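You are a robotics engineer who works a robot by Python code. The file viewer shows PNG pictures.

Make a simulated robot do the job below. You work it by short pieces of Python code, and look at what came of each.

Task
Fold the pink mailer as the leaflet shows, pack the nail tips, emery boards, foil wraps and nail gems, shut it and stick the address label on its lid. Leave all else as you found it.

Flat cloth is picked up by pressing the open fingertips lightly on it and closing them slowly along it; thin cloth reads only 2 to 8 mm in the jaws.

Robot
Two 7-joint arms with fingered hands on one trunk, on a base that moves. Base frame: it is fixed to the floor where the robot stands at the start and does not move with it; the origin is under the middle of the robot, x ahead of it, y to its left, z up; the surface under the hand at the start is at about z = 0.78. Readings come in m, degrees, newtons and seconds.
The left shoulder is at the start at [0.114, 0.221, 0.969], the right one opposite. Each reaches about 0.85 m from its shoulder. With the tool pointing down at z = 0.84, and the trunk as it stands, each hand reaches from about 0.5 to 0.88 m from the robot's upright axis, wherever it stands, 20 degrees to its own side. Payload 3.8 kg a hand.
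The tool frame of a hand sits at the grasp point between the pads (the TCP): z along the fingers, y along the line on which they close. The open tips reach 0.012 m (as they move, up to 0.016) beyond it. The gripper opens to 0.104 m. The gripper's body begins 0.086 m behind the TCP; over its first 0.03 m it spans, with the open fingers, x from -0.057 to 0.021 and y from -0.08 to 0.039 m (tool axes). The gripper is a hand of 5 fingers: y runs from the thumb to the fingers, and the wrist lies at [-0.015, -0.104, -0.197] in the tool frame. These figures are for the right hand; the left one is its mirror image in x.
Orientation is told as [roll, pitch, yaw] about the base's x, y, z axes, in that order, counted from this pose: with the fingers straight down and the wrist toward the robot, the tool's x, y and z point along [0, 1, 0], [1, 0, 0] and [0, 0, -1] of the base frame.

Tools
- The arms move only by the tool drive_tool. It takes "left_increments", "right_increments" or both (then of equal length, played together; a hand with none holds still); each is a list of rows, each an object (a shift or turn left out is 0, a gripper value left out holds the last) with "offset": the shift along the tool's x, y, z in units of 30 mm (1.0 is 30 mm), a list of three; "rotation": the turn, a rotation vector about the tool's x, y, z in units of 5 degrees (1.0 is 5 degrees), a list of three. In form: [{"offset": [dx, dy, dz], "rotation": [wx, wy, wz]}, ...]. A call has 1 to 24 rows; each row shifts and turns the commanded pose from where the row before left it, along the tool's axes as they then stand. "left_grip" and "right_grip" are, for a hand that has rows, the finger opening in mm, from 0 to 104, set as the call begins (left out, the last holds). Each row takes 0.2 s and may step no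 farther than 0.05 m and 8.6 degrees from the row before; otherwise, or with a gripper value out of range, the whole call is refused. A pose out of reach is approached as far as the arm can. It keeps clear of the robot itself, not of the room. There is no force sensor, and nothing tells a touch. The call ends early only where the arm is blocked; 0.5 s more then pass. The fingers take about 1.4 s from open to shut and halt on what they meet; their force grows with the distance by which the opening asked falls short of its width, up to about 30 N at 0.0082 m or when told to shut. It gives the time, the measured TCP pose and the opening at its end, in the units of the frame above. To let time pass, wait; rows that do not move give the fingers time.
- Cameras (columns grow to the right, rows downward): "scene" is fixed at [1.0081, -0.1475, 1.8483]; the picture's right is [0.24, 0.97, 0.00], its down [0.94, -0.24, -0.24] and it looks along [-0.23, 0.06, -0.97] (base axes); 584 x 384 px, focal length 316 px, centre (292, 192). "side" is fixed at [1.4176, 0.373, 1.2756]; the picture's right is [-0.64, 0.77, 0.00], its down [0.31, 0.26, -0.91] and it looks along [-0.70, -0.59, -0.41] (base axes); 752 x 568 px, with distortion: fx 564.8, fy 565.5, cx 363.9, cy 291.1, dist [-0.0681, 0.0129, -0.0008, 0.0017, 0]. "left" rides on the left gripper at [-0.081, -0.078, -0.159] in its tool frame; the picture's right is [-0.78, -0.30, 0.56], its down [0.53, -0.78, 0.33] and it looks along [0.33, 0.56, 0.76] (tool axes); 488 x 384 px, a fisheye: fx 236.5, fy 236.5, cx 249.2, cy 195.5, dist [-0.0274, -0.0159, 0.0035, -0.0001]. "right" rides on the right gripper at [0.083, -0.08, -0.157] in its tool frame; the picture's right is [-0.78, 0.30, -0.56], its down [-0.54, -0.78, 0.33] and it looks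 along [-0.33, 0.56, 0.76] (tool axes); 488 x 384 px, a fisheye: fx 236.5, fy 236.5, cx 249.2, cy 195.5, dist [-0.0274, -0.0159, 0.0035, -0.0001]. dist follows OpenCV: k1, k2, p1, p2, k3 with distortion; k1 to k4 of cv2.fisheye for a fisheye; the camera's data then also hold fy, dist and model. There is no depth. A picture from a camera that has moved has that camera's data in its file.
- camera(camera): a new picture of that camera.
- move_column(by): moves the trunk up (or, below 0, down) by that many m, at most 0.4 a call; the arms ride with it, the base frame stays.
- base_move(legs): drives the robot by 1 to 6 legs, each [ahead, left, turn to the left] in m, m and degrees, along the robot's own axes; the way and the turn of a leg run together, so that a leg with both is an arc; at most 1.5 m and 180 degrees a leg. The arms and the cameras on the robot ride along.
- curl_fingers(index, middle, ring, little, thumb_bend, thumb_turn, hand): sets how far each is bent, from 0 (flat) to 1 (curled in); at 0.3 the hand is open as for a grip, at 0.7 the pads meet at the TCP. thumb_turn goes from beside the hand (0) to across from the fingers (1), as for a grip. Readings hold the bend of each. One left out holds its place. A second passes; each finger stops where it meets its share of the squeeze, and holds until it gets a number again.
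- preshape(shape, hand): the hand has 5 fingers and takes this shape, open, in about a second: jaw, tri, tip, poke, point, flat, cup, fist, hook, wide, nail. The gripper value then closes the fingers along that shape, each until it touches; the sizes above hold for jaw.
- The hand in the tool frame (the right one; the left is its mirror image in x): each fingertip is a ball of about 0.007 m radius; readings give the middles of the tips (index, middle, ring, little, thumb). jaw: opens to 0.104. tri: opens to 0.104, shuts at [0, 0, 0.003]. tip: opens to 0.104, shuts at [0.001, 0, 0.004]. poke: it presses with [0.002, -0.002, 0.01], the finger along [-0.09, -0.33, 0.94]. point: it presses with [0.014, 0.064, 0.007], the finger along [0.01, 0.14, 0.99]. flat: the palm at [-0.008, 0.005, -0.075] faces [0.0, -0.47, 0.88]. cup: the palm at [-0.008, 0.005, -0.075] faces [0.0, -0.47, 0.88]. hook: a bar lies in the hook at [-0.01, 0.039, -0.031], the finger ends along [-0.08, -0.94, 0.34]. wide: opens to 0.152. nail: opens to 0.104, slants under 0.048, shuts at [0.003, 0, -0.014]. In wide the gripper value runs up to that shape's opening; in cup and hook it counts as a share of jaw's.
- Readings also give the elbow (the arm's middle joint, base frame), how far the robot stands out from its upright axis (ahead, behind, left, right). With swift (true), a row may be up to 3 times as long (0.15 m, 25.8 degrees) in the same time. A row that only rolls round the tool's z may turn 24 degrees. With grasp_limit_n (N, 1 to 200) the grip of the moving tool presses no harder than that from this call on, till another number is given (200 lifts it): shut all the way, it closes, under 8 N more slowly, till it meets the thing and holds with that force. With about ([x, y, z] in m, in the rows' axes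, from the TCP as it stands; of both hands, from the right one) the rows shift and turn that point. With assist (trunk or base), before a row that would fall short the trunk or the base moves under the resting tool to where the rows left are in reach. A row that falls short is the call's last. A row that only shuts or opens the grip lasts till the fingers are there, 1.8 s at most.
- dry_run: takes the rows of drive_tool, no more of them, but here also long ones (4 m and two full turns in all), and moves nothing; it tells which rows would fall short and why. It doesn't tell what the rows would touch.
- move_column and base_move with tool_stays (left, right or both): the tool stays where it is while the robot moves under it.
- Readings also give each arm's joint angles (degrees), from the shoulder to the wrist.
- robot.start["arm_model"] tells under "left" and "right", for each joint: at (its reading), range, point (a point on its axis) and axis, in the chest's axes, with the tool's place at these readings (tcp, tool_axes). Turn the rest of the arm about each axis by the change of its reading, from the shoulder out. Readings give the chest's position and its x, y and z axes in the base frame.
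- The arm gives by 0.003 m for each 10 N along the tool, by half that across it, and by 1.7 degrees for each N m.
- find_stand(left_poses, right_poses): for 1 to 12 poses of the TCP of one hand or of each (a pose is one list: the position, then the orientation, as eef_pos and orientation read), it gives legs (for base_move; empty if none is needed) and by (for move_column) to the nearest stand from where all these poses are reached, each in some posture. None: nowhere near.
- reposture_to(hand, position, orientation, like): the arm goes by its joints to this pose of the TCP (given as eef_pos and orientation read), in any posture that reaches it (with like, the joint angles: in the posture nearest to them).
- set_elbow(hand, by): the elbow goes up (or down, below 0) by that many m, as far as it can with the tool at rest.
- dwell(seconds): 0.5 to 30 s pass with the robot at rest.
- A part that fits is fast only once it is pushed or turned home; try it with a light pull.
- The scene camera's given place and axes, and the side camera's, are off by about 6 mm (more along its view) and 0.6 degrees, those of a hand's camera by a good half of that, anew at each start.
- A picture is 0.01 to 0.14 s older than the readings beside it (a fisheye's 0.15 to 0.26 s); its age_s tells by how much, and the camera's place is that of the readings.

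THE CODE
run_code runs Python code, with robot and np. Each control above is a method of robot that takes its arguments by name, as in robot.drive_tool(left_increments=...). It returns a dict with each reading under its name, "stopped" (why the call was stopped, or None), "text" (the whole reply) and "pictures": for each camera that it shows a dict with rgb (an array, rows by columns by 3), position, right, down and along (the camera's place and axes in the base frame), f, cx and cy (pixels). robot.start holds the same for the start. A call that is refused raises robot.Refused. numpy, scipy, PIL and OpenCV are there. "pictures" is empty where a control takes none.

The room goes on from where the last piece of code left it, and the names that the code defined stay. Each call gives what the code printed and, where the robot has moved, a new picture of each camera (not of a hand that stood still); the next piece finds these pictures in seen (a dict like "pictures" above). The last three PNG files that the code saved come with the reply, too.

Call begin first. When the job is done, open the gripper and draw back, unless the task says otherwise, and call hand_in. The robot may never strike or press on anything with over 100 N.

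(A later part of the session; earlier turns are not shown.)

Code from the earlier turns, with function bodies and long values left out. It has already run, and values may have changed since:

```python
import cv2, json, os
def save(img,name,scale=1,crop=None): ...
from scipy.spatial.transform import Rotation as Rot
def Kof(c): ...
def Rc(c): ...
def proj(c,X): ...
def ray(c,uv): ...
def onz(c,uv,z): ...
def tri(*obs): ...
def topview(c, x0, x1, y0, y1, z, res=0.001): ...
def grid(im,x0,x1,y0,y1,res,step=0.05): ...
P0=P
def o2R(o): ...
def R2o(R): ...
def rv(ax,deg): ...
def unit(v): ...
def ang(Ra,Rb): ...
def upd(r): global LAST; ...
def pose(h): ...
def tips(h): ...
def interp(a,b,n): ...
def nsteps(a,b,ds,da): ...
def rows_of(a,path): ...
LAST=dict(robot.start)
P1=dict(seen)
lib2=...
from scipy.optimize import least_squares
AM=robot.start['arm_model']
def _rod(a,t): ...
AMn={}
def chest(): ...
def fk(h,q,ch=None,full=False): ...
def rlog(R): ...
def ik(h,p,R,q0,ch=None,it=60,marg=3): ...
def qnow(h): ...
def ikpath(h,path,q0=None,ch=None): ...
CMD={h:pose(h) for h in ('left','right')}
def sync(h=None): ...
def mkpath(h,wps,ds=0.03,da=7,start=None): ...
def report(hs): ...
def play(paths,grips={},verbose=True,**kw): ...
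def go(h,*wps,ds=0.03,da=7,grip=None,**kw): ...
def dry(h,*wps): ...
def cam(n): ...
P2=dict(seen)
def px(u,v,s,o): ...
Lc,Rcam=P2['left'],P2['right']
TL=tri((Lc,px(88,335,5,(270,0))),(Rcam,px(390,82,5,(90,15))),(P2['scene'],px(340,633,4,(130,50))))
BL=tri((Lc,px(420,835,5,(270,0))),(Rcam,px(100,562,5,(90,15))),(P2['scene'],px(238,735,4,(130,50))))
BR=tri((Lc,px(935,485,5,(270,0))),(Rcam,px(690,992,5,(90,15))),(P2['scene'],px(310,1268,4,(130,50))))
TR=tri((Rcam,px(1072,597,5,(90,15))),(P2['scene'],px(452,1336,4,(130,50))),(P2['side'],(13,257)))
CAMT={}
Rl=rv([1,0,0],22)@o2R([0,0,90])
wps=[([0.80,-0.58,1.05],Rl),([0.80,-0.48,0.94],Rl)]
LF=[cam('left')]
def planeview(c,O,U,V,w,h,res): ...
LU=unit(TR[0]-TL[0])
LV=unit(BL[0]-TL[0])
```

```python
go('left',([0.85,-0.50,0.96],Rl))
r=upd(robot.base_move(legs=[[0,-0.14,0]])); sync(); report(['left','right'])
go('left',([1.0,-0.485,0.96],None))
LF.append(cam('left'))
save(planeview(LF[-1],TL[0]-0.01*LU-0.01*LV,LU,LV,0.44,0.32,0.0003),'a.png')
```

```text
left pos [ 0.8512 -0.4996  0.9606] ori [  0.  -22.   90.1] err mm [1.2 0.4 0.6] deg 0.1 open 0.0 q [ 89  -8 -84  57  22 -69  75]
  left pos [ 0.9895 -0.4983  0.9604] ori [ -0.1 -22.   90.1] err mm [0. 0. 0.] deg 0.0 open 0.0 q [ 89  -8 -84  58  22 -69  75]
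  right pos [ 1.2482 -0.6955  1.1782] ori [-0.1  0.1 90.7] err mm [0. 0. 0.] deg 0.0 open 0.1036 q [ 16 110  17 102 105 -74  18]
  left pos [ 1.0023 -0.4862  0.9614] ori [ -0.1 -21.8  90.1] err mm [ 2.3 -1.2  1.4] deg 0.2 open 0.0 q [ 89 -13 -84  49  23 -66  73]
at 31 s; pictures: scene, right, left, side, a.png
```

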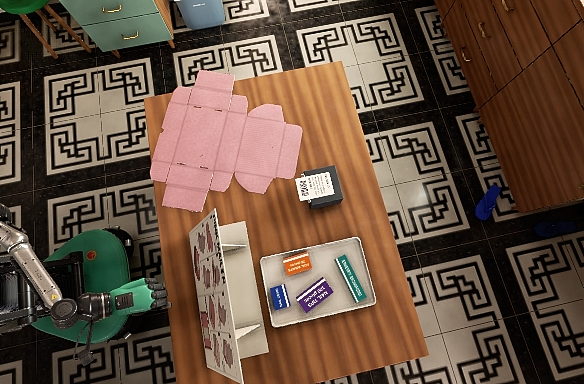

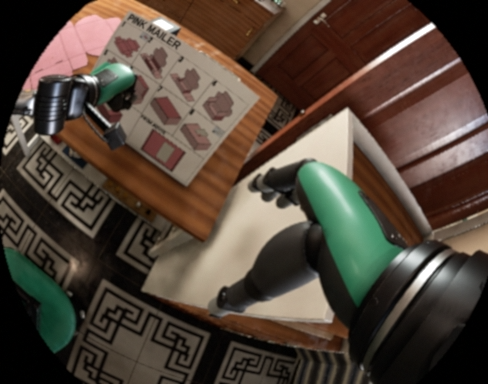

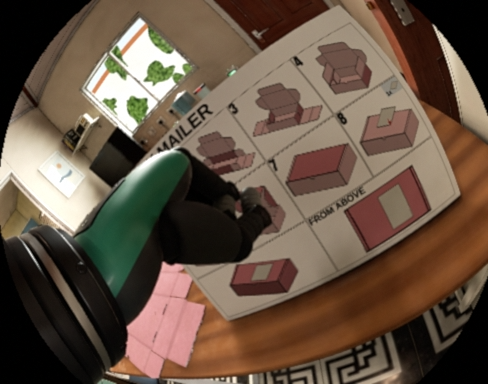

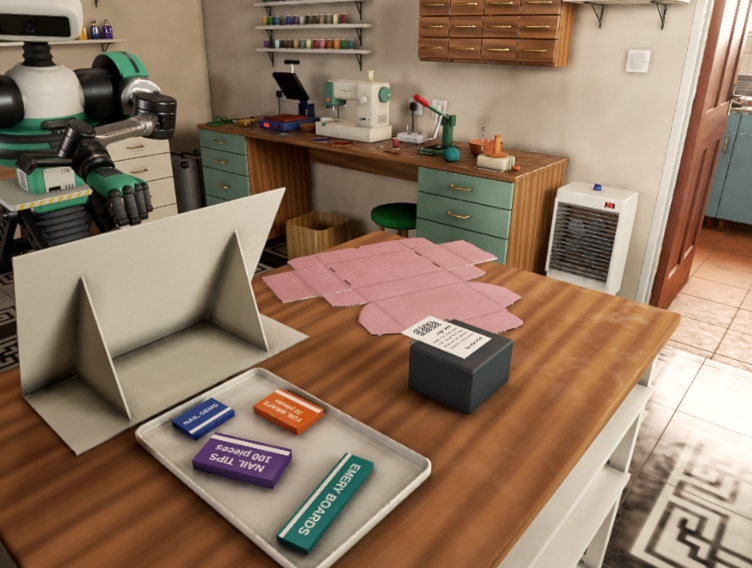

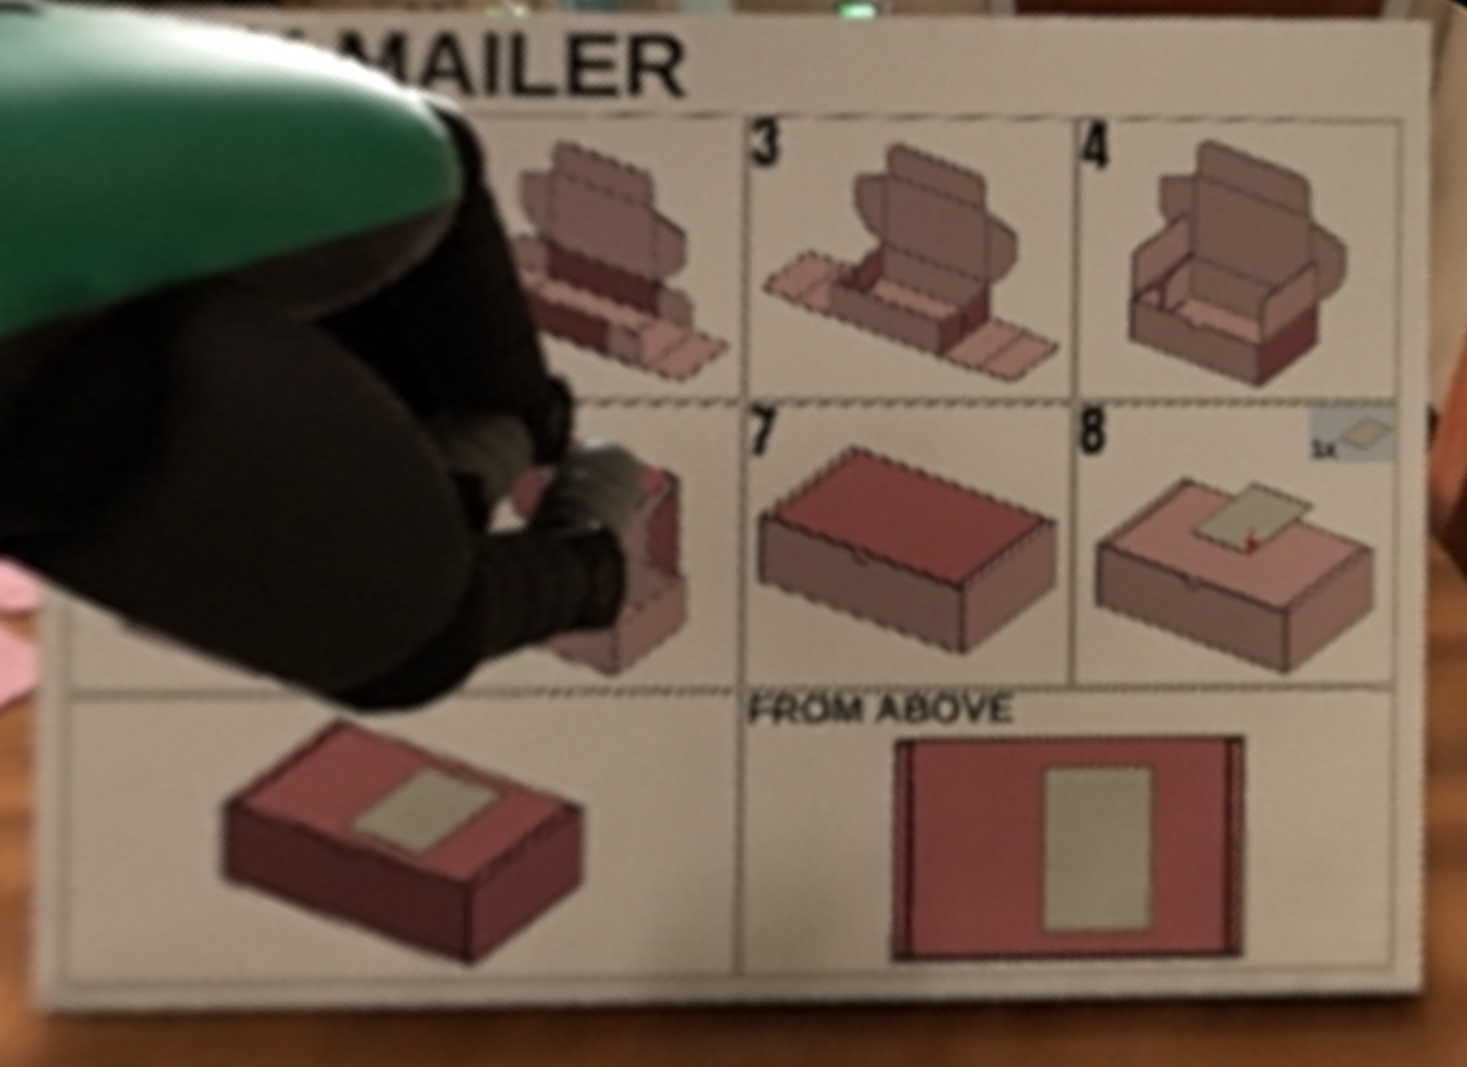

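```python
go('left',([0.93,-0.56,1.05],None),([0.72,-0.62,1.12],o2R([0,0,90])))
r=upd(robot.base_move(legs=[[0,0.42,0]])); sync(); print(LAST['robot x, y, heading'])
FD=[]
for b in (0,0.15,0.3,0.45,0.6,0.75,0.9,1.0):
    r=upd(robot.curl_fingers(index=b,middle=b,ring=b,little=b,thumb_bend=0.0,thumb_turn=0.0,hand='right')); FD.append((r['right_bend'],r['right_fingertips'])); print(FD[-1])
for tt,tb in ((0,0.5),(0,1.0),(0.33,0),(0.33,0.5),(0.66,0),(0.66,0.5),(1,0),(1,0.3),(1,0.5),(1,0.7),(1,1.0)):
    r=upd(robot.curl_fingers(index=0,middle=0,ring=0,little=0,thumb_bend=tb,thumb_turn=tt,hand='right')); FD.append((r['right_bend'],r['right_fingertips'])); print(FD[-1][0],FD[-1][1][4])
for s in ('jaw','tri','tip','poke','point','flat','cup','fist','hook','wide','nail'):
    r=upd(robot.preshape(shape=s,hand='right')); FD.append((r['right_bend'],r['right_fingertips'])); print(s,r['right_opening'],FD[-1])
```

```text
left pos [ 0.7201 -0.6208  1.1199] ori [-0.4 -0.1 89.7] err mm [ 0.1 -0.8 -0.1] deg 0.5 open 0.0 q [100  40 -64 102  65 -96  54]
[0.4218, -1.1716, 90.6]
([0.2, 0.06, 0.0, 0.12, 0.02, 0.63], [[0.0099, 0.0713, -0.0035], [-0.0118, 0.0989, -0.0141], [-0.0311, 0.0979, -0.0238], [-0.0501, 0.0692, -0.0284], [0.0518, -0.077, -0.0191]])
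([0.16, 0.15, 0.15, 0.15, 0.06, 0.26], [[0.0077, 0.0754, -0.0055], [-0.0098, 0.0843, -0.0026], [-0.0296, 0.0796, -0.0089], [-0.0482, 0.0672, -0.026], [0.097, -0.0602, -0.0621]])
([0.31, 0.3, 0.3, 0.3, 0.01, 0.0], [[0.0055, 0.0592, 0.0036], [-0.0114, 0.0596, 0.0038], [-0.0265, 0.0602, -0.0002], [-0.0428, 0.0562, -0.0194], [0.1077, -0.0464, -0.0904]])
([0.33, 0.45, 0.45, 0.44, 0.01, 0.0], [[0.0077, 0.0547, 0.0044], [-0.0114, 0.0404, 0.0039], [-0.0283, 0.0389, 0.0004], [-0.0435, 0.0422, -0.0132], [0.1077, -0.0464, -0.0904]])
([0.6, 0.6, 0.6, 0.46, 0.01, 0.0], [[0.0061, 0.0195, 0.0042], [-0.0111, 0.021, 0.0038], [-0.0282, 0.0219, -0.0003], [-0.0473, 0.0382, -0.0103], [0.1077, -0.0464, -0.0904]])
([0.75, 0.75, 0.75, 0.57, 0.01, 0.0], [[0.0054, -0.0041, -0.0025], [-0.0102, -0.0031, -0.0045], [-0.0259, -0.0047, -0.0087], [-0.0409, 0.0221, -0.0085], [0.1077, -0.0464, -0.0904]])
([0.82, 0.86, 0.86, 0.68, 0.01, 0.0], [[0.0043, -0.0153, -0.0192], [-0.0097, -0.0168, -0.0294], [-0.0231, -0.019, -0.0319], [-0.0417, 0.0072, -0.0099], [0.1077, -0.0464, -0.0904]])
([0.91, 0.97, 0.97, 0.73, 0.01, 0.0], [[0.0048, -0.0176, -0.0398], [-0.0097, -0.0124, -0.0526], [-0.0232, -0.0148, -0.0573], [-0.0404, -0.0025, -0.0119], [0.1077, -0.0464, -0.0904]])
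[0.72, 0.76, 0.78, 0.5, 0.44, 0.07] [0.1005, -0.0067, -0.0716]
[0.33, 0.33, 0.39, 0.28, 1.0, 0.23] [0.0397, 0.0435, -0.0524]
[0.0, 0.08, 0.11, 0.07, 0.08, 0.29] [0.0891, -0.0625, -0.0458]
[0.0, 0.0, 0.0, 0.0, 0.37, 0.34] [0.0871, -0.034, -0.0339]
[0.0, 0.0, 0.0, 0.0, 0.06, 0.6] [0.0582, -0.076, -0.0217]
[0.0, 0.0, 0.0, 0.0, 0.32, 0.72] [0.0488, -0.047, -0.005]
[0.0, 0.0, 0.0, 0.0, 0.09, 0.93] [0.0031, -0.0752, -0.0055]
[0.0, 0.0, 0.0, 0.0, 0.31, 0.98] [0.0009, -0.0594, 0.0011]
[0.0, 0.0, 0.0, 0.0, 0.32, 1.0] [-0.0017, -0.046, 0.0043]
[0.0, 0.0, 0.0, 0.0, 0.32, 1.0] [-0.0011, -0.0152, 0.0059]
[0.0, 0.0, 0.0, 0.0, 0.77, 0.82] [0.0051, 0.0179, -0.0064]
jaw 0.0978 ([0.33, 0.31, 0.31, 0.34, 0.34, 0.97], [[0.0064, 0.0548, 0.0035], [-0.0106, 0.0574, 0.0047], [-0.0285, 0.0574, 0.0001], [-0.0433, 0.0542, -0.016], [0.0012, -0.0562, 0.0035]])
tri 0.1027 ([0.3, 0.3, 0.93, 0.91, 0.3, 0.97], [[0.009, 0.0591, 0.0034], [-0.009, 0.0586, 0.0038], [-0.0251, -0.0074, -0.0529], [-0.0356, -0.0088, -0.0547], [-0.0003, -0.058, 0.0021]])
tip 0.1021 ([0.31, 0.9, 0.95, 0.95, 0.3, 0.97], [[0.0005, 0.0571, 0.0026], [-0.0089, -0.0036, -0.0428], [-0.0251, -0.008, -0.0555], [-0.0364, -0.0091, -0.061], [-0.0003, -0.058, 0.0021]])
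poke 0.0 ([0.66, 0.9, 0.92, 0.93, 1.0, 0.94], [[0.0021, 0.0055, 0.0047], [-0.0087, -0.0036, -0.0425], [-0.0249, -0.0064, -0.0514], [-0.0388, -0.0086, -0.0568], [0.0105, -0.0003, -0.0378]])
point 0.0 ([0.28, 0.96, 0.97, 0.95, 1.0, 0.57], [[0.014, 0.0626, -0.0008], [-0.0098, -0.0079, -0.0521], [-0.0251, -0.0094, -0.0573], [-0.0373, -0.0091, -0.0598], [0.019, 0.0346, -0.0274]])
flat 0.0958 ([0.02, 0.07, 0.08, 0.18, 0.34, 0.19], [[0.0109, 0.0945, -0.0233], [-0.0106, 0.097, -0.0106], [-0.0321, 0.0888, -0.0153], [-0.058, 0.0644, -0.0258], [0.0414, 0.0564, -0.0465]])
cup 0.0593 ([0.0, 0.0, 0.0, 0.0, 0.32, 0.08], [[0.0193, 0.0991, -0.0283], [-0.0089, 0.1099, -0.024], [-0.0377, 0.1006, -0.0284], [-0.0629, 0.0767, -0.0388], [0.0517, 0.0438, -0.0367]])
fist 0.0001 ([0.97, 0.96, 0.98, 0.96, 0.87, 0.63], [[0.0051, -0.0054, -0.0533], [-0.0092, -0.0078, -0.0526], [-0.0251, -0.0095, -0.0588], [-0.0358, -0.0102, -0.0613], [0.0221, 0.0211, -0.0198]])
hook 0.0398 ([0.55, 0.52, 0.55, 0.61, 0.75, 0.16], [[0.0085, 0.0355, -0.0135], [-0.0096, 0.0375, -0.0098], [-0.029, 0.034, -0.0134], [-0.0477, 0.0265, -0.026], [0.0483, 0.0507, -0.042]])
wide 0.1274 ([0.18, 0.2, 0.18, 0.03, 0.02, 0.8], [[0.0063, 0.0792, -0.0124], [-0.0105, 0.0764, -0.0102], [-0.0281, 0.0774, -0.0133], [-0.0456, 0.0736, -0.0344], [0.0047, -0.0763, -0.01]])
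nail 0.1026 ([0.29, 0.92, 0.93, 0.92, 0.31, 0.98], [[-0.0002, 0.0602, 0.0012], [-0.0091, -0.0026, -0.0463], [-0.0253, -0.0058, -0.0519], [-0.0361, -0.0079, -0.0559], [0.0017, -0.0621, 0.0009]])
at 73 s; pictures: scene, right, left, side
```

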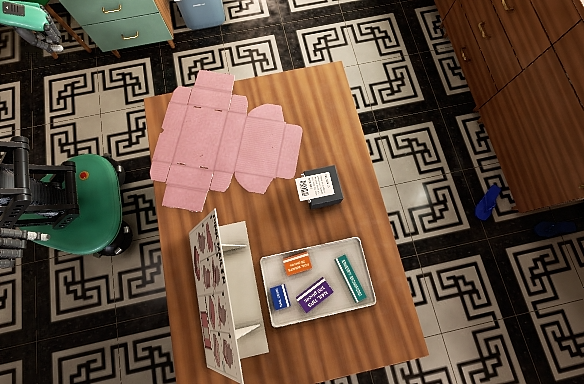

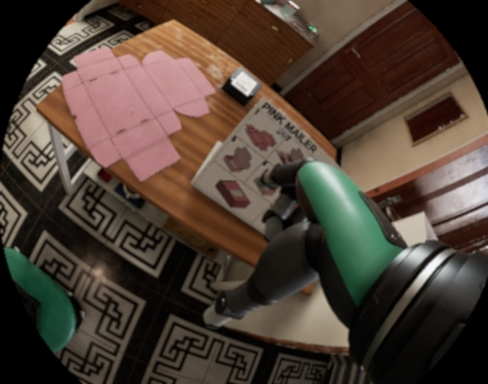

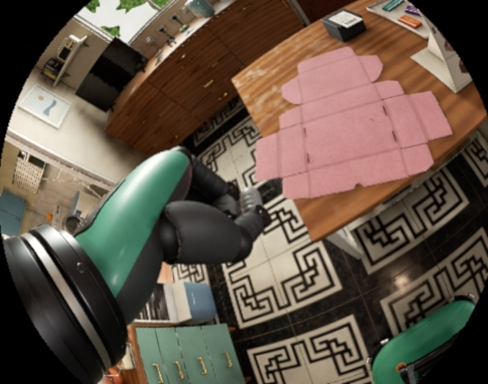

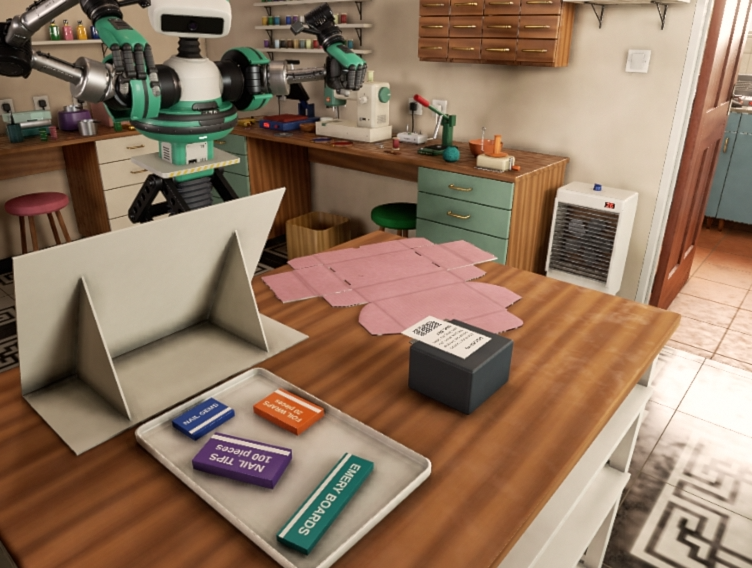

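```python
upd(robot.preshape(shape='fist',hand='right'))
sync()
go('right',([0.70,-0.66,1.15],o2R([0,0,90])))
r=upd(robot.base_move(legs=[[0.13,0,0]])); sync(); print(LAST['robot x, y, heading'])
CAL=[]
def shot(h):
    r=upd(robot.dwell(seconds=0.5)); c=dict(cam(h)); c['name']=h; c['tool']=pose(h); c['tips']=np.array(LAST[h+'_fingertips']); return c
Lp=[([0.27,-0.42,1.02],[0,0,90]),([0.33,-0.36,0.95],[0,0,70]),([0.40,-0.38,1.02],[0,0,45]),([0.33,-0.30,1.0],[0,-15,100]),([0.25,-0.33,0.92],[0,0,60])]
for p,o in Lp:
    res=ikpath('left',mkpath('left',[(p,o2R(o))])); print(max(a for q,a,b in res),np.round(np.degrees(res[-1][0])))
    if max(a for q,a,b in res)>0.002: continue
    go('left',(p,o2R(o))); CAL.append(shot('left'))
go('left',([0.15,-0.50,1.08],o2R([0,0,90])))
save(np.vstack([np.hstack([c['rgb'] for c in (CAL+CAL)[i:i+3]]) for i in (0,3)]),'a.png')
```

```text
right pos [ 0.6975 -0.6579  1.1515] ori [-0.1  0.  90.1] err mm [-2.5  2.1  1.5] deg 0.1 open 0.0 q [ -2 128  27 107 108 -59  36]
[0.4198, -1.0447, 90.7]
8.801369839918046e-08 [101.  41. -82.  92.  64. -76.  52.]
  left pos [ 0.2717 -0.4225  1.0201] ori [-0.3 -0.1 89.8] err mm [ 1.7 -2.5  0.1] deg 0.4 open 0.0 q [ 91  39 -68  92  57 -82  48]
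3.444101939360309e-08 [ 88.  26. -72.  68.  63. -64.  22.]
  left pos [ 0.3303 -0.3623  0.951 ] ori [ 0.1  0.  69.9] err mm [ 0.3 -2.3  1. ] deg 0.1 open 0.0 q [ 87  25 -71  69  62 -65  22]
1.6065875261848036e-07 [ 93.  17. -67.  60.  78. -69.  -6.]
  left pos [ 0.4013 -0.3828  1.022 ] ori [ 0.2  0.  44.9] err mm [ 1.3 -2.8  2. ] deg 0.2 open 0.0 q [ 92  17 -65  61  76 -70  -5]
1.0719933080383358e-07 [ 91.  17. -74.  63.  34. -69.  59.]
  left pos [ 0.33   -0.2996  1.0014] ori [ -0.1 -15.1 100. ] err mm [0.  0.4 1.4] deg 0.1 open 0.0 q [ 92  17 -76  64  36 -68  60]
9.670951861928881e-08 [ 83.  27. -64.  54.  73. -60.  -9.]
  left pos [ 0.2502 -0.3308  0.9202] ori [-0.1 -0.3 59.9] err mm [ 0.2 -0.8  0.2] deg 0.3 open 0.0 q [ 84  28 -67  54  76 -59  -9]
  left pos [ 0.1487 -0.5018  1.0819] ori [ 0.1 -0.2 89.9] err mm [-1.3 -1.8  1.9] deg 0.2 open 0.0 q [ 94  64 -63 108  71 -85  40]
at 91 s; pictures: scene, right, left, side, a.png
```

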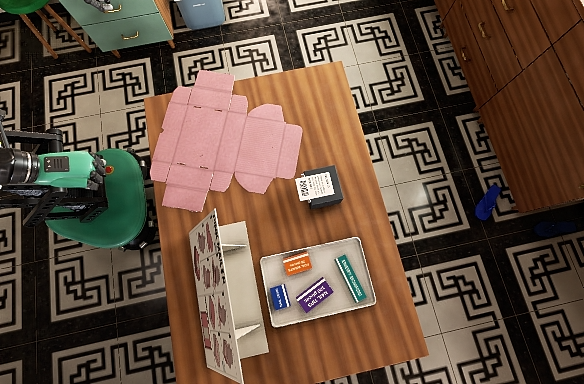

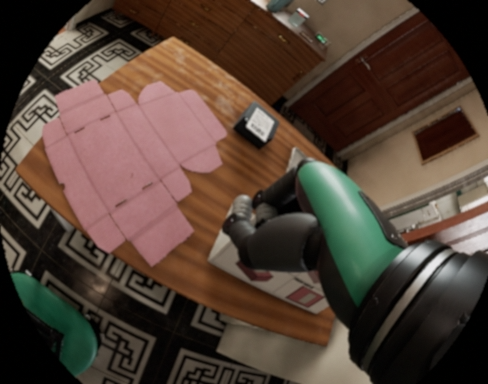

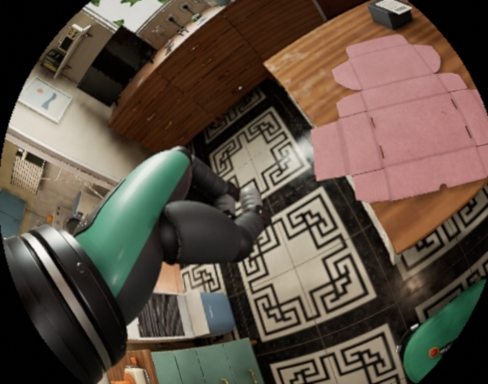

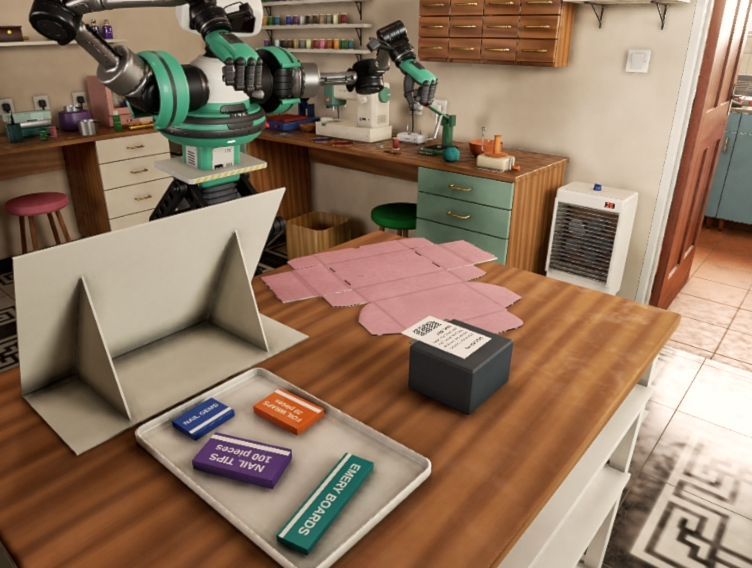

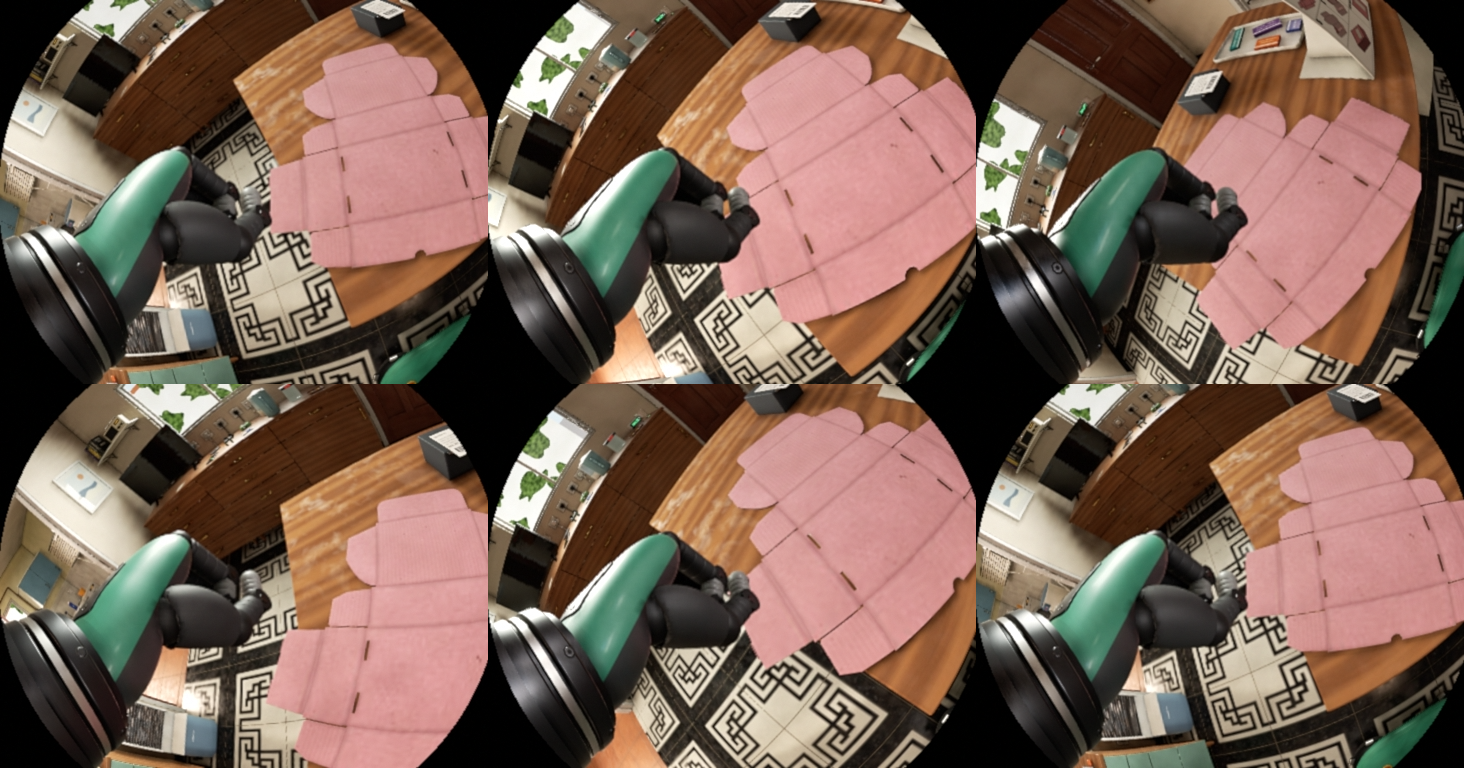

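```python
Rp=[([0.64,-0.50,1.04],[0,0,90]),([0.60,-0.42,0.95],[0,0,105]),([0.52,-0.38,1.02],[0,0,130]),([0.60,-0.33,1.0],[0,-15,90]),([0.62,-0.40,0.92],[0,10,120]),([0.55,-0.36,0.98],[0,0,150])]
for p,o in Rp:
    res=ikpath('right',mkpath('right',[(p,o2R(o))])); print(max(a for q,a,b in res),np.round(np.degrees(res[-1][0])))
    if max(a for q,a,b in res)>0.002: continue
    go('right',(p,o2R(o))); CAL.append(shot('right'))
go('right',([0.62,-0.52,1.08],o2R([0,0,95])))
save(np.vstack([np.hstack([c['rgb'] for c in (CAL[5:]+CAL)[i:i+3]]) for i in (0,3)]),'a.png')
```

```text
2.8774636376737835e-07 [-29. 126.  43. 112.  86. -55.  56.]
  right pos [ 0.6403 -0.5017  1.04  ] ori [ 0.  -0.1 90.1] err mm [ 0.3 -1.7  0. ] deg 0.1 open 0.0 q [-19 134  30 113  92 -46  56]
8.2482112682374e-07 [-50. 139.  47.  93.  90. -37.  38.]
  right pos [ 0.6015 -0.4233  0.9487] ori [ -0.3   0.1 104.9] err mm [ 1.5 -3.3 -1.3] deg 0.3 open 0.0 q [-47 141  42  93  93 -35  38]
0.012230988147226209 [-63. 144.  72.  75. 108. -49.  -3.]
5.963142398983782e-06 [-57. 144.  56.  82.  65. -40.  65.]
  right pos [ 0.6004 -0.3318  0.9993] ori [  0.  -15.2  89.9] err mm [ 0.4 -1.8 -0.7] deg 0.2 open 0.0 q [-53 146  48  83  67 -37  69]
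8.929786011668892e-06 [-62. 144.  54.  71. 115. -46.  -4.]
  right pos [ 0.6213 -0.4019  0.921 ] ori [  0.   10.1 120.2] err mm [ 1.3 -1.9  1. ] deg 0.2 open 0.0 q [-65 142  59  72 111 -48  -2]
0.028342492909706248 [-63. 144.  62.  68. 135. -46. -43.]
  right pos [ 0.6198 -0.5239  1.0798] ori [ 0.  -0.4 94.9] err mm [-0.2 -3.9 -0.2] deg 0.4 open 0.0 q [-28 123  51 115  89 -61  51]
at 101 s; pictures: scene, right, side, a.png
```

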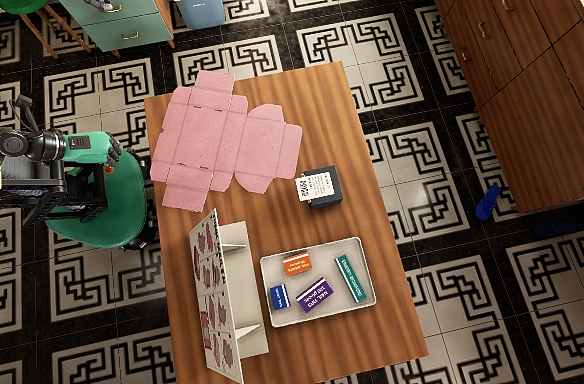

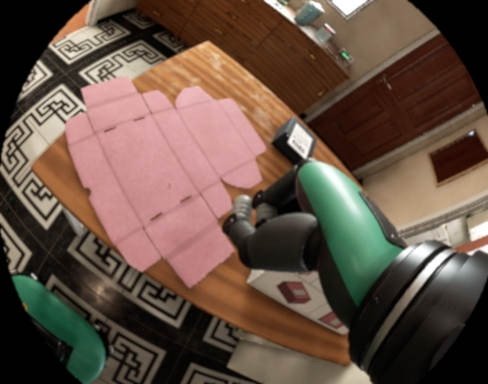

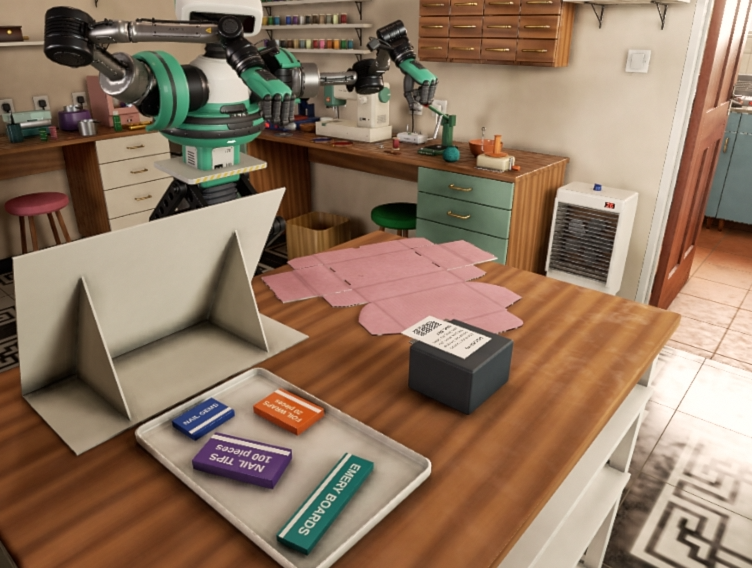

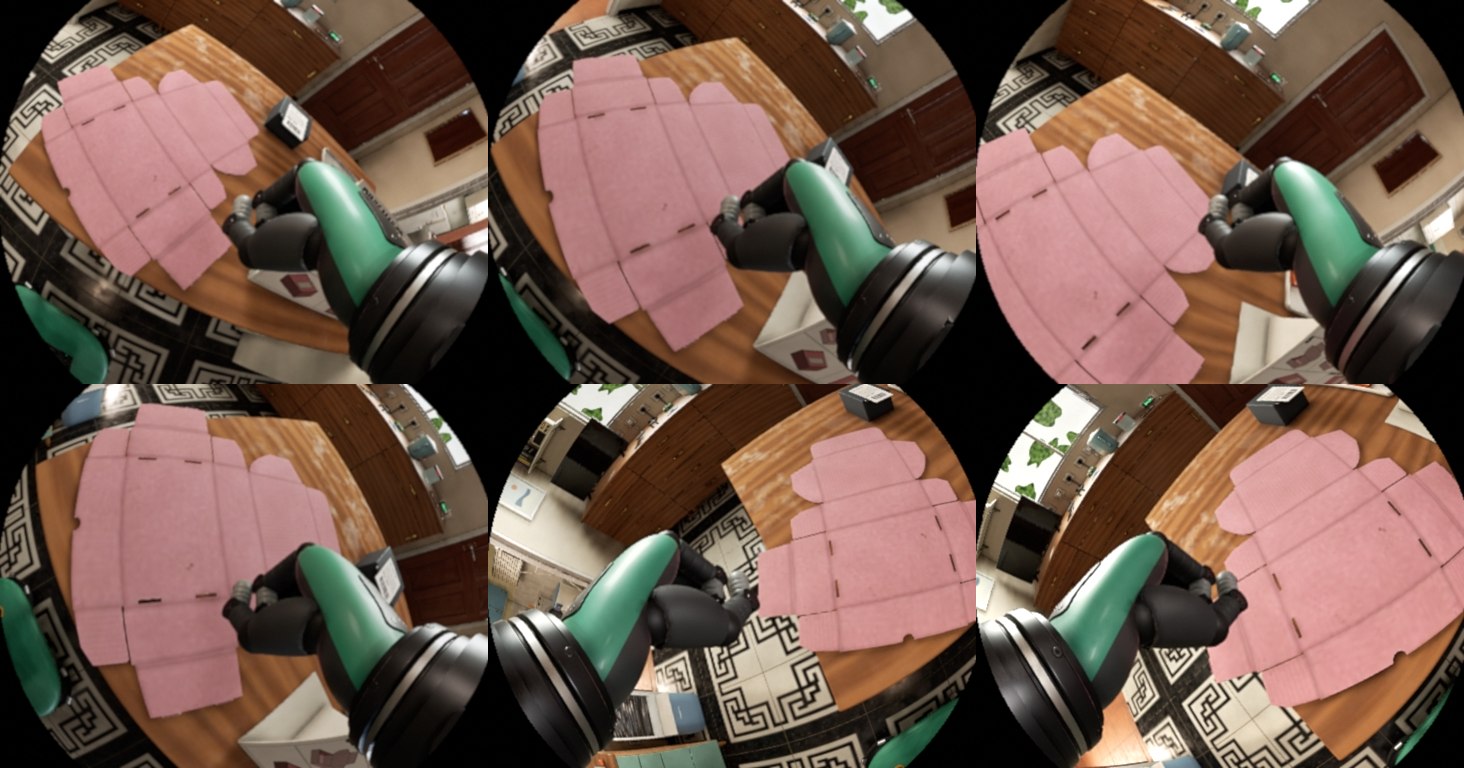

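```python
def addname(Pd,st):
    out=[]
    for n,c in Pd.items():
        c=dict(c); c['name']=n; out.append(c)
    return out
ALL=CAL+[dict(P0['right'],name='right'),dict(P0['left'],name='left'),dict(P1['right'],name='right'),dict(P1['left'],name='left'),dict(P2['scene'],name='scene'),dict(P2['side'],name='side')]
B=(0.15,0.85,-0.6,0.1); res=0.0007
TV=[topview(c,*B,0.785,res) for c in ALL]
save(np.vstack([np.hstack([cv2.resize(t,(380,380)) for t in (TV+TV)[i:i+4]]) for i in (0,4,8,12)]),'a.png')
save(grid(TV[2],*B,res),'b.png',1.4)
```

```text
at 101 s; pictures: a.png, b.png
```

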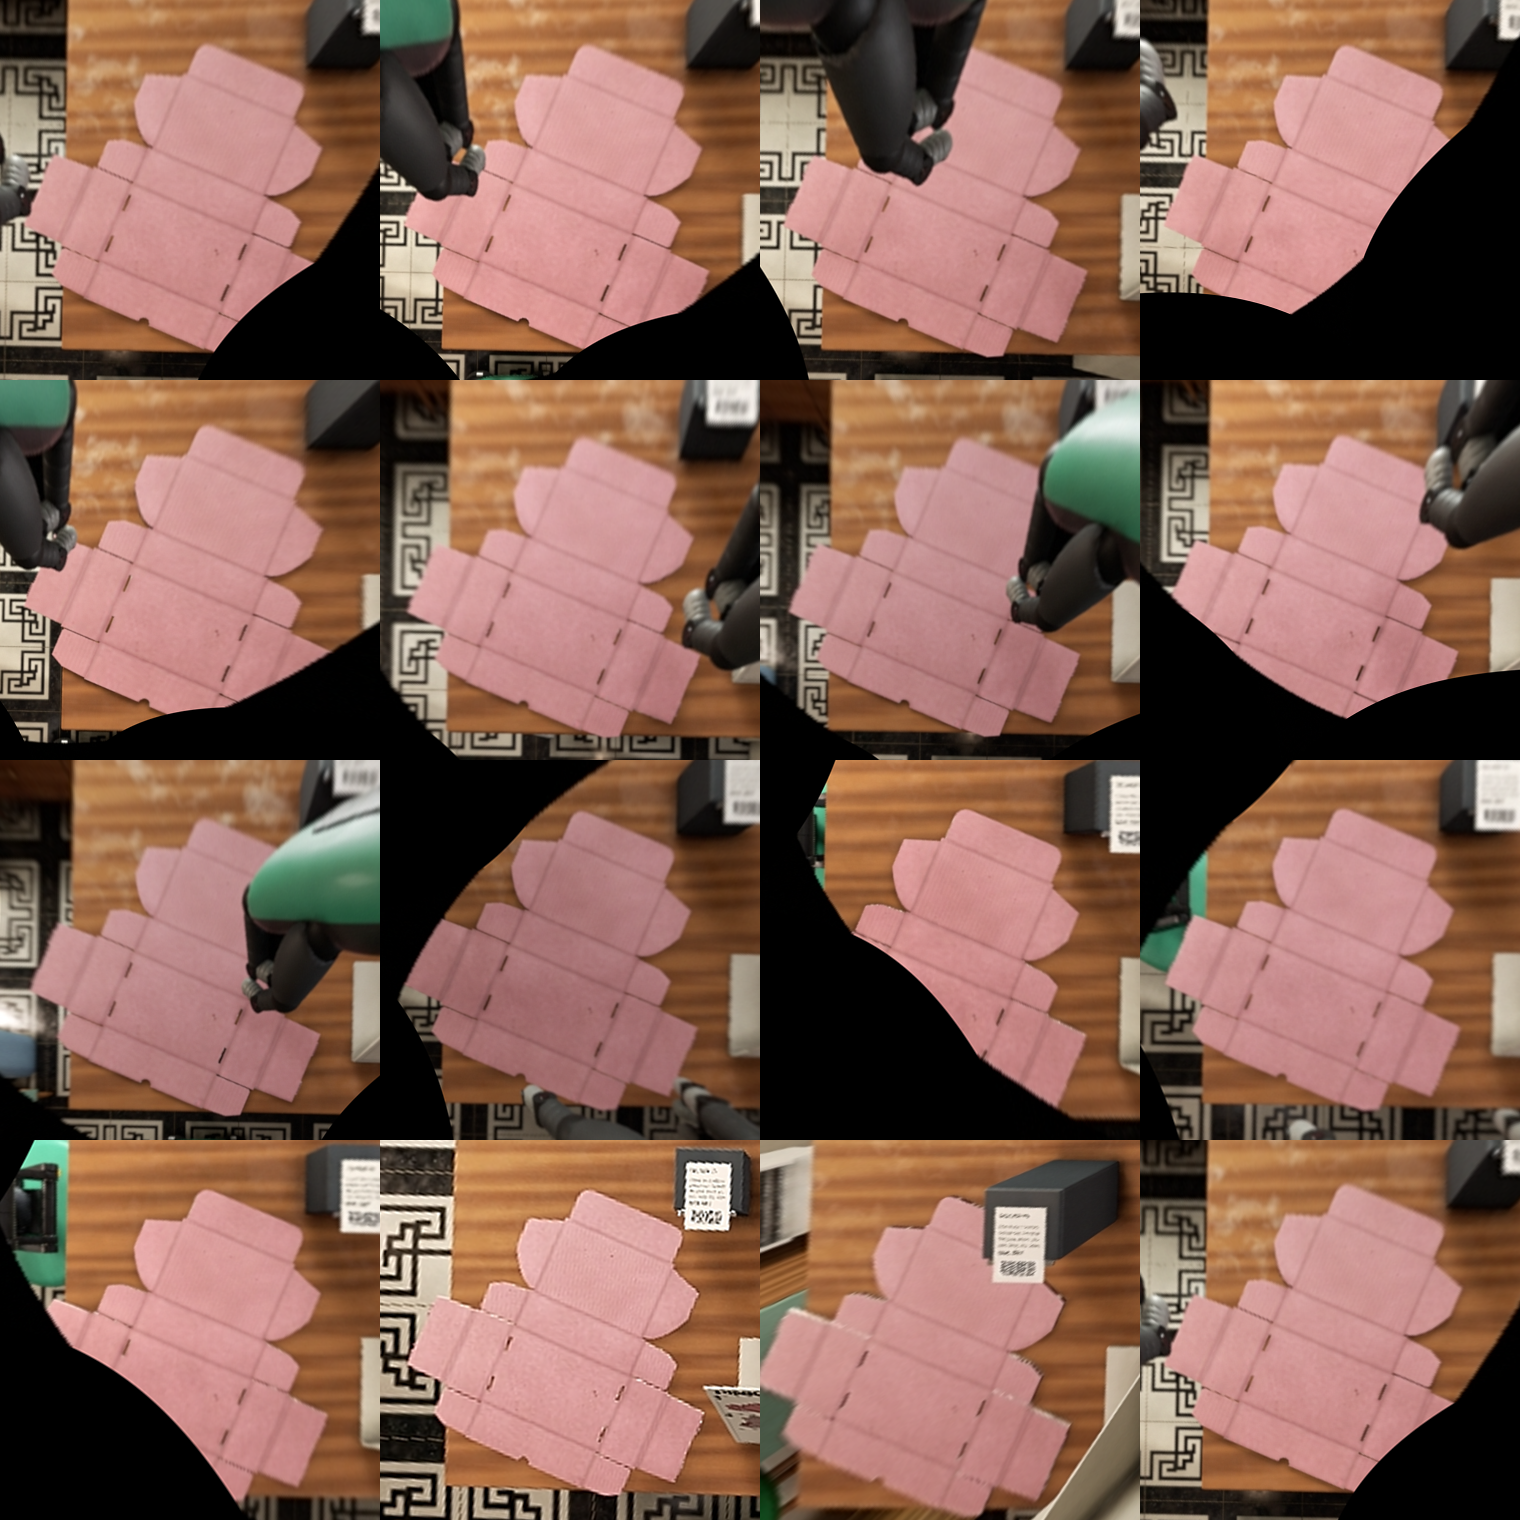

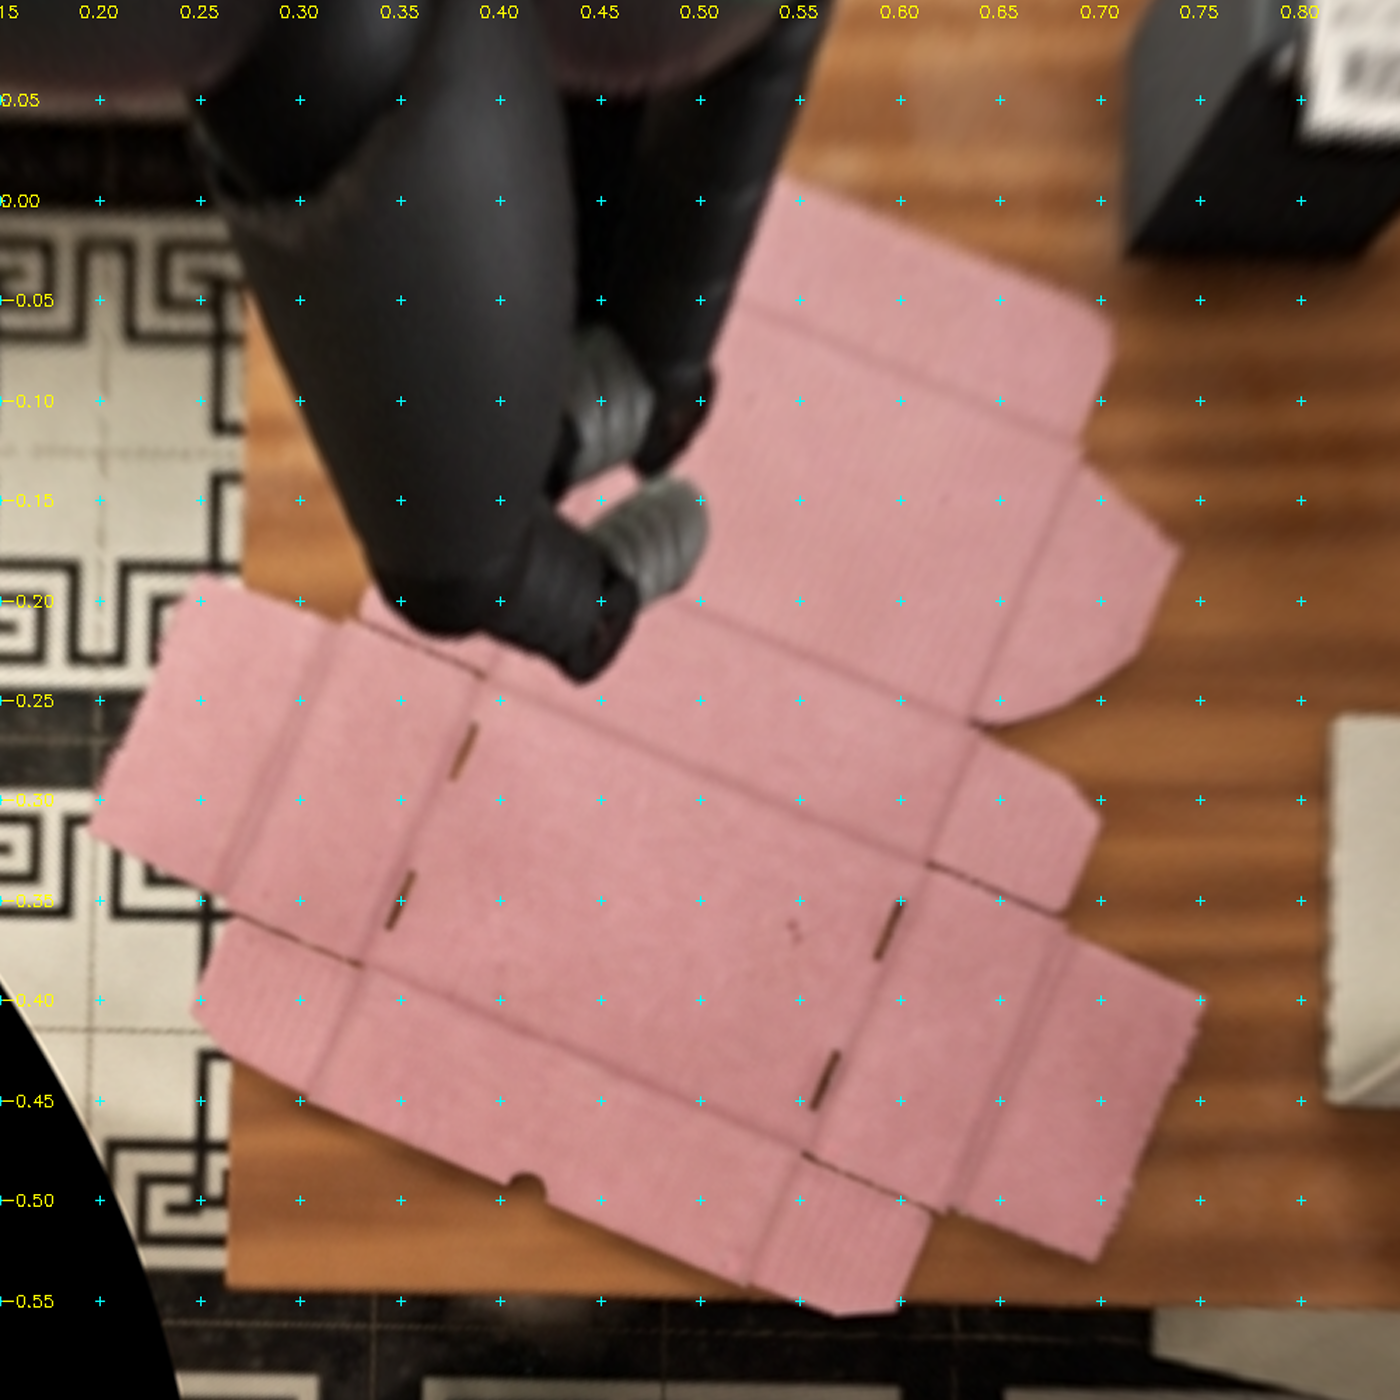

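```python
def w2(u,v): return (0.15+u/1.4*res,0.1-v/1.4*res)
LM={'slotLB':(w2(465,752),2),'slotLF':(w2(402,900),2),'slotRB':(w2(889,931),2),'slotRF':(w2(826,1080),2),'notch':(w2(527,1182),2),
'baseLF':(w2(360,965),2),'baseRF':(w2(805,1155),2),'baseRB':(w2(930,863),2),'baseLB':(w2(487,676),0),'inRB':(w2(1204,997),2),'inRF':(w2(1096,1262),2),'inLF':(w2(90,830),2),'inLB':(w2(202,573),0),
'earRFa':(w2(897,1312),2),'earRFin':(w2(935,1213),2),'earRB':(w2(1102,823),2),'earRBin':(w2(1063,916),2),'dustR':(w2(1182,548),2),'lidRB':(w2(972,723),2),'tuckRin':(w2(1080,450),2),'tuckR':(w2(1110,318),2),
'earLF':(w2(192,1015),2),'mark':(w2(795,930),2),'tabFL':(w2(228,1287),2),'leafbase':(w2(1335,715),2),'disp':(w2(1130,258),2),
'dustL':((0.418,-0.040),0),'tuckLin':((0.490,-0.042),0),'tuckL':((0.522,0.015),0),'lidLB':((0.425,-0.172),0),'earLB':((0.345,-0.160),0),'earLBin':((0.328,-0.208),0)}
def feat(t):
    lab=cv2.cvtColor(t,cv2.COLOR_RGB2LAB).astype(np.float32); g=lab[...,0]+1.5*(-lab[...,2])
    return cv2.GaussianBlur(g,(0,0),1.5)
FT=[feat(t) for t in TV]
OBS=[]
for n,((x,y),ref) in LM.items():
    u=int(round((x-0.15)/res)); v=int(round((0.1-y)/res)); H=26
    T=FT[ref][v-H:v+H+1,u-H:u+H+1]
    for i,c in enumerate(ALL):
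        Sx=55 if c['name']=='side' else 22
        if v-H-Sx<0 or u-H-Sx<0 or v+H+Sx>=1000 or u+H+Sx>=1000: Sx=min(v-H,u-H,999-v-H,999-u-H,Sx)
        W=FT[i][v-H-Sx:v+H+Sx+1,u-H-Sx:u+H+Sx+1]
        m=cv2.matchTemplate(W,T,cv2.TM_CCOEFF_NORMED); a,b=np.unravel_index(m.argmax(),m.shape)
        if m.max()<0.82 or a in(0,m.shape[0]-1) or b in (0,m.shape[1]-1): continue
        db=(m[a,b-1]-m[a,b+1])/(2*(m[a,b-1]-2*m[a,b]+m[a,b+1])); da=(m[a-1,b]-m[a+1,b])/(2*(m[a-1,b]-2*m[a,b]+m[a+1,b]))
        X=[0.15+(u+b+db-Sx)*res,0.1-(v+a+da-Sx)*res,0.785]
        OBS.append((n,i,proj(c,X)[0]))
names=[n for n in LM if sum(o[0]==n for o in OBS)>=4]; OBS=[o for o in OBS if o[0] in names]
print(len(OBS),np.bincount([o[1] for o in OBS]))
cn=['left','right','scene','side']
def corr(c,d):
    R=Rc(c); c2=dict(c); c2['position']=c['position']+R.T@d[:3]; R2=Rot.from_rotvec(d[3:6]).as_matrix()@R
    c2['right'],c2['down'],c2['along']=R2; return c2
byc={i:[o for o in OBS if o[1]==i] for i in range(len(ALL))}
def resid(x):
    X=x[:3*len(names)].reshape(-1,3); D=x[3*len(names):3*len(names)+24].reshape(4,6); E=x[3*len(names)+24:].reshape(-1,6); out=[]
    for i,c in enumerate(ALL):
        if not byc[i]: continue
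        c2=corr(c,D[cn.index(c['name'])]+E[i])
        out.append(((proj(c2,X[[names.index(o[0]) for o in byc[i]]])-np.array([o[2] for o in byc[i]]))/0.3).ravel())
    out.append((D/np.array([[.003]*3+[.005]*3]*2+[[.005,.005,.008]+[.008]*3]*2)).ravel()); out.append((E/np.array([.001]*3+[.002]*3)).ravel())
    return np.concatenate(out)
x0=np.r_[np.array([list(LM[n][0])+[0.785] for n in names]).ravel(),np.zeros(24+6*len(ALL))]
sol=least_squares(resid,x0,loss='soft_l1',x_scale=0.002,max_nfev=40)
X=sol.x[:3*len(names)].reshape(-1,3); D=sol.x[3*len(names):3*len(names)+24].reshape(4,6)
print(np.median(np.abs(sol.fun[:2*len(OBS)]))*0.3); print(D)
for n,x in zip(names,X): print(n,x,sum(o[0]==n for o in OBS))
LMX=dict(zip(names,X)); DC=dict(zip(cn,D)); EC=sol.x[3*len(names)+24:].reshape(-1,6); print(EC)
```

```text
284 [23 24 22 13 25 16 14 14 13 18 17 27 24 22 12]
0.09367525356540796
[[ 0.004   0.0039  0.0066  0.0035  0.0032 -0.0015]
 [ 0.0066 -0.0024 -0.003   0.0009  0.0016  0.0015]
 [ 0.0026  0.0032 -0.0056 -0.0062 -0.0026  0.0142]
 [-0.0771 -0.0157  0.006   0.0324 -0.0646  0.0033]]
slotLB [ 0.3806 -0.2755  0.7791] 13
slotLF [ 0.3488 -0.3506  0.7787] 12
slotRB [ 0.5914 -0.3652  0.7781] 14
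slotRF [ 0.5604 -0.4392  0.7779] 12
notch [ 0.4117 -0.4902  0.7779] 10
baseLF [ 0.3282 -0.3824  0.7787] 11
baseRF [ 0.5494 -0.4766  0.7788] 10
baseRB [ 0.611  -0.3313  0.7786] 10
baseLB [ 0.3899 -0.2407  0.7793] 10
inRB [ 0.7472 -0.3977  0.778 ] 11
inRF [ 0.6943 -0.5289  0.778 ] 8
earRFa [ 0.5957 -0.554   0.7776] 6
earRFin [ 0.6145 -0.505   0.7781] 8
earRB [ 0.6957 -0.3122  0.7795] 11
earRBin [ 0.6775 -0.3576  0.7779] 11
dustR [ 0.7351 -0.1753  0.7796] 10
lidRB [ 0.6325 -0.2617  0.778 ] 12
tuckRin [ 0.6856 -0.1253  0.7775] 10
tuckR [ 0.7022 -0.0594  0.7774] 10
mark [ 0.5444 -0.365   0.779 ] 11
leafbase [ 0.8136 -0.2578  0.7773] 7
disp [ 0.7154 -0.0244  0.7706] 9
dustL [ 0.4147 -0.0444  0.7789] 9
tuckLin [ 0.4855 -0.0465  0.7791] 10
tuckL [0.5164 0.0093 0.7797] 10
lidLB [ 0.4209 -0.1751  0.779 ] 10
earLB [ 0.3426 -0.1632  0.7796] 10
earLBin [ 0.3248 -0.2109  0.7791] 9
[[ 0.0002 -0.0004  0.0006 -0.0006  0.0004 -0.0001]
 [ 0.0001 -0.0001  0.0001  0.0008  0.0001  0.0005]
 [ 0.0006 -0.0007  0.0004 -0.0005 -0.0009  0.0001]
 [-0.0001  0.0003 -0.0011  0.     -0.0005  0.0005]
 [-0.0003  0.0003  0.     -0.0004 -0.0003  0.0005]
 [ 0.0007 -0.0004  0.0003 -0.0005  0.0006 -0.0011]
 [-0.0003 -0.0004  0.0006 -0.0008  0.0022 -0.0012]
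 [ 0.      0.0001 -0.0002  0.0006 -0.0005  0.0003]
 [-0.0004 -0.     -0.0011  0.0004  0.0005  0.0002]
 [ 0.0001 -0.0004  0.0003 -0.0006 -0.0008  0.0009]
 [-0.0003  0.      0.0004  0.0002  0.0018 -0.0007]
 [ 0.0002  0.0013 -0.0003  0.0011 -0.0012  0.001 ]
 [ 0.0001  0.0012 -0.0004  0.001   0.0001 -0.0014]
 [ 0.0001  0.0001 -0.0001 -0.0003 -0.0002  0.0004]
 [-0.0002 -0.0002  0.0001  0.0005 -0.0005  0.0002]]
at 101 s; pictures: none, as the robot has not moved
```

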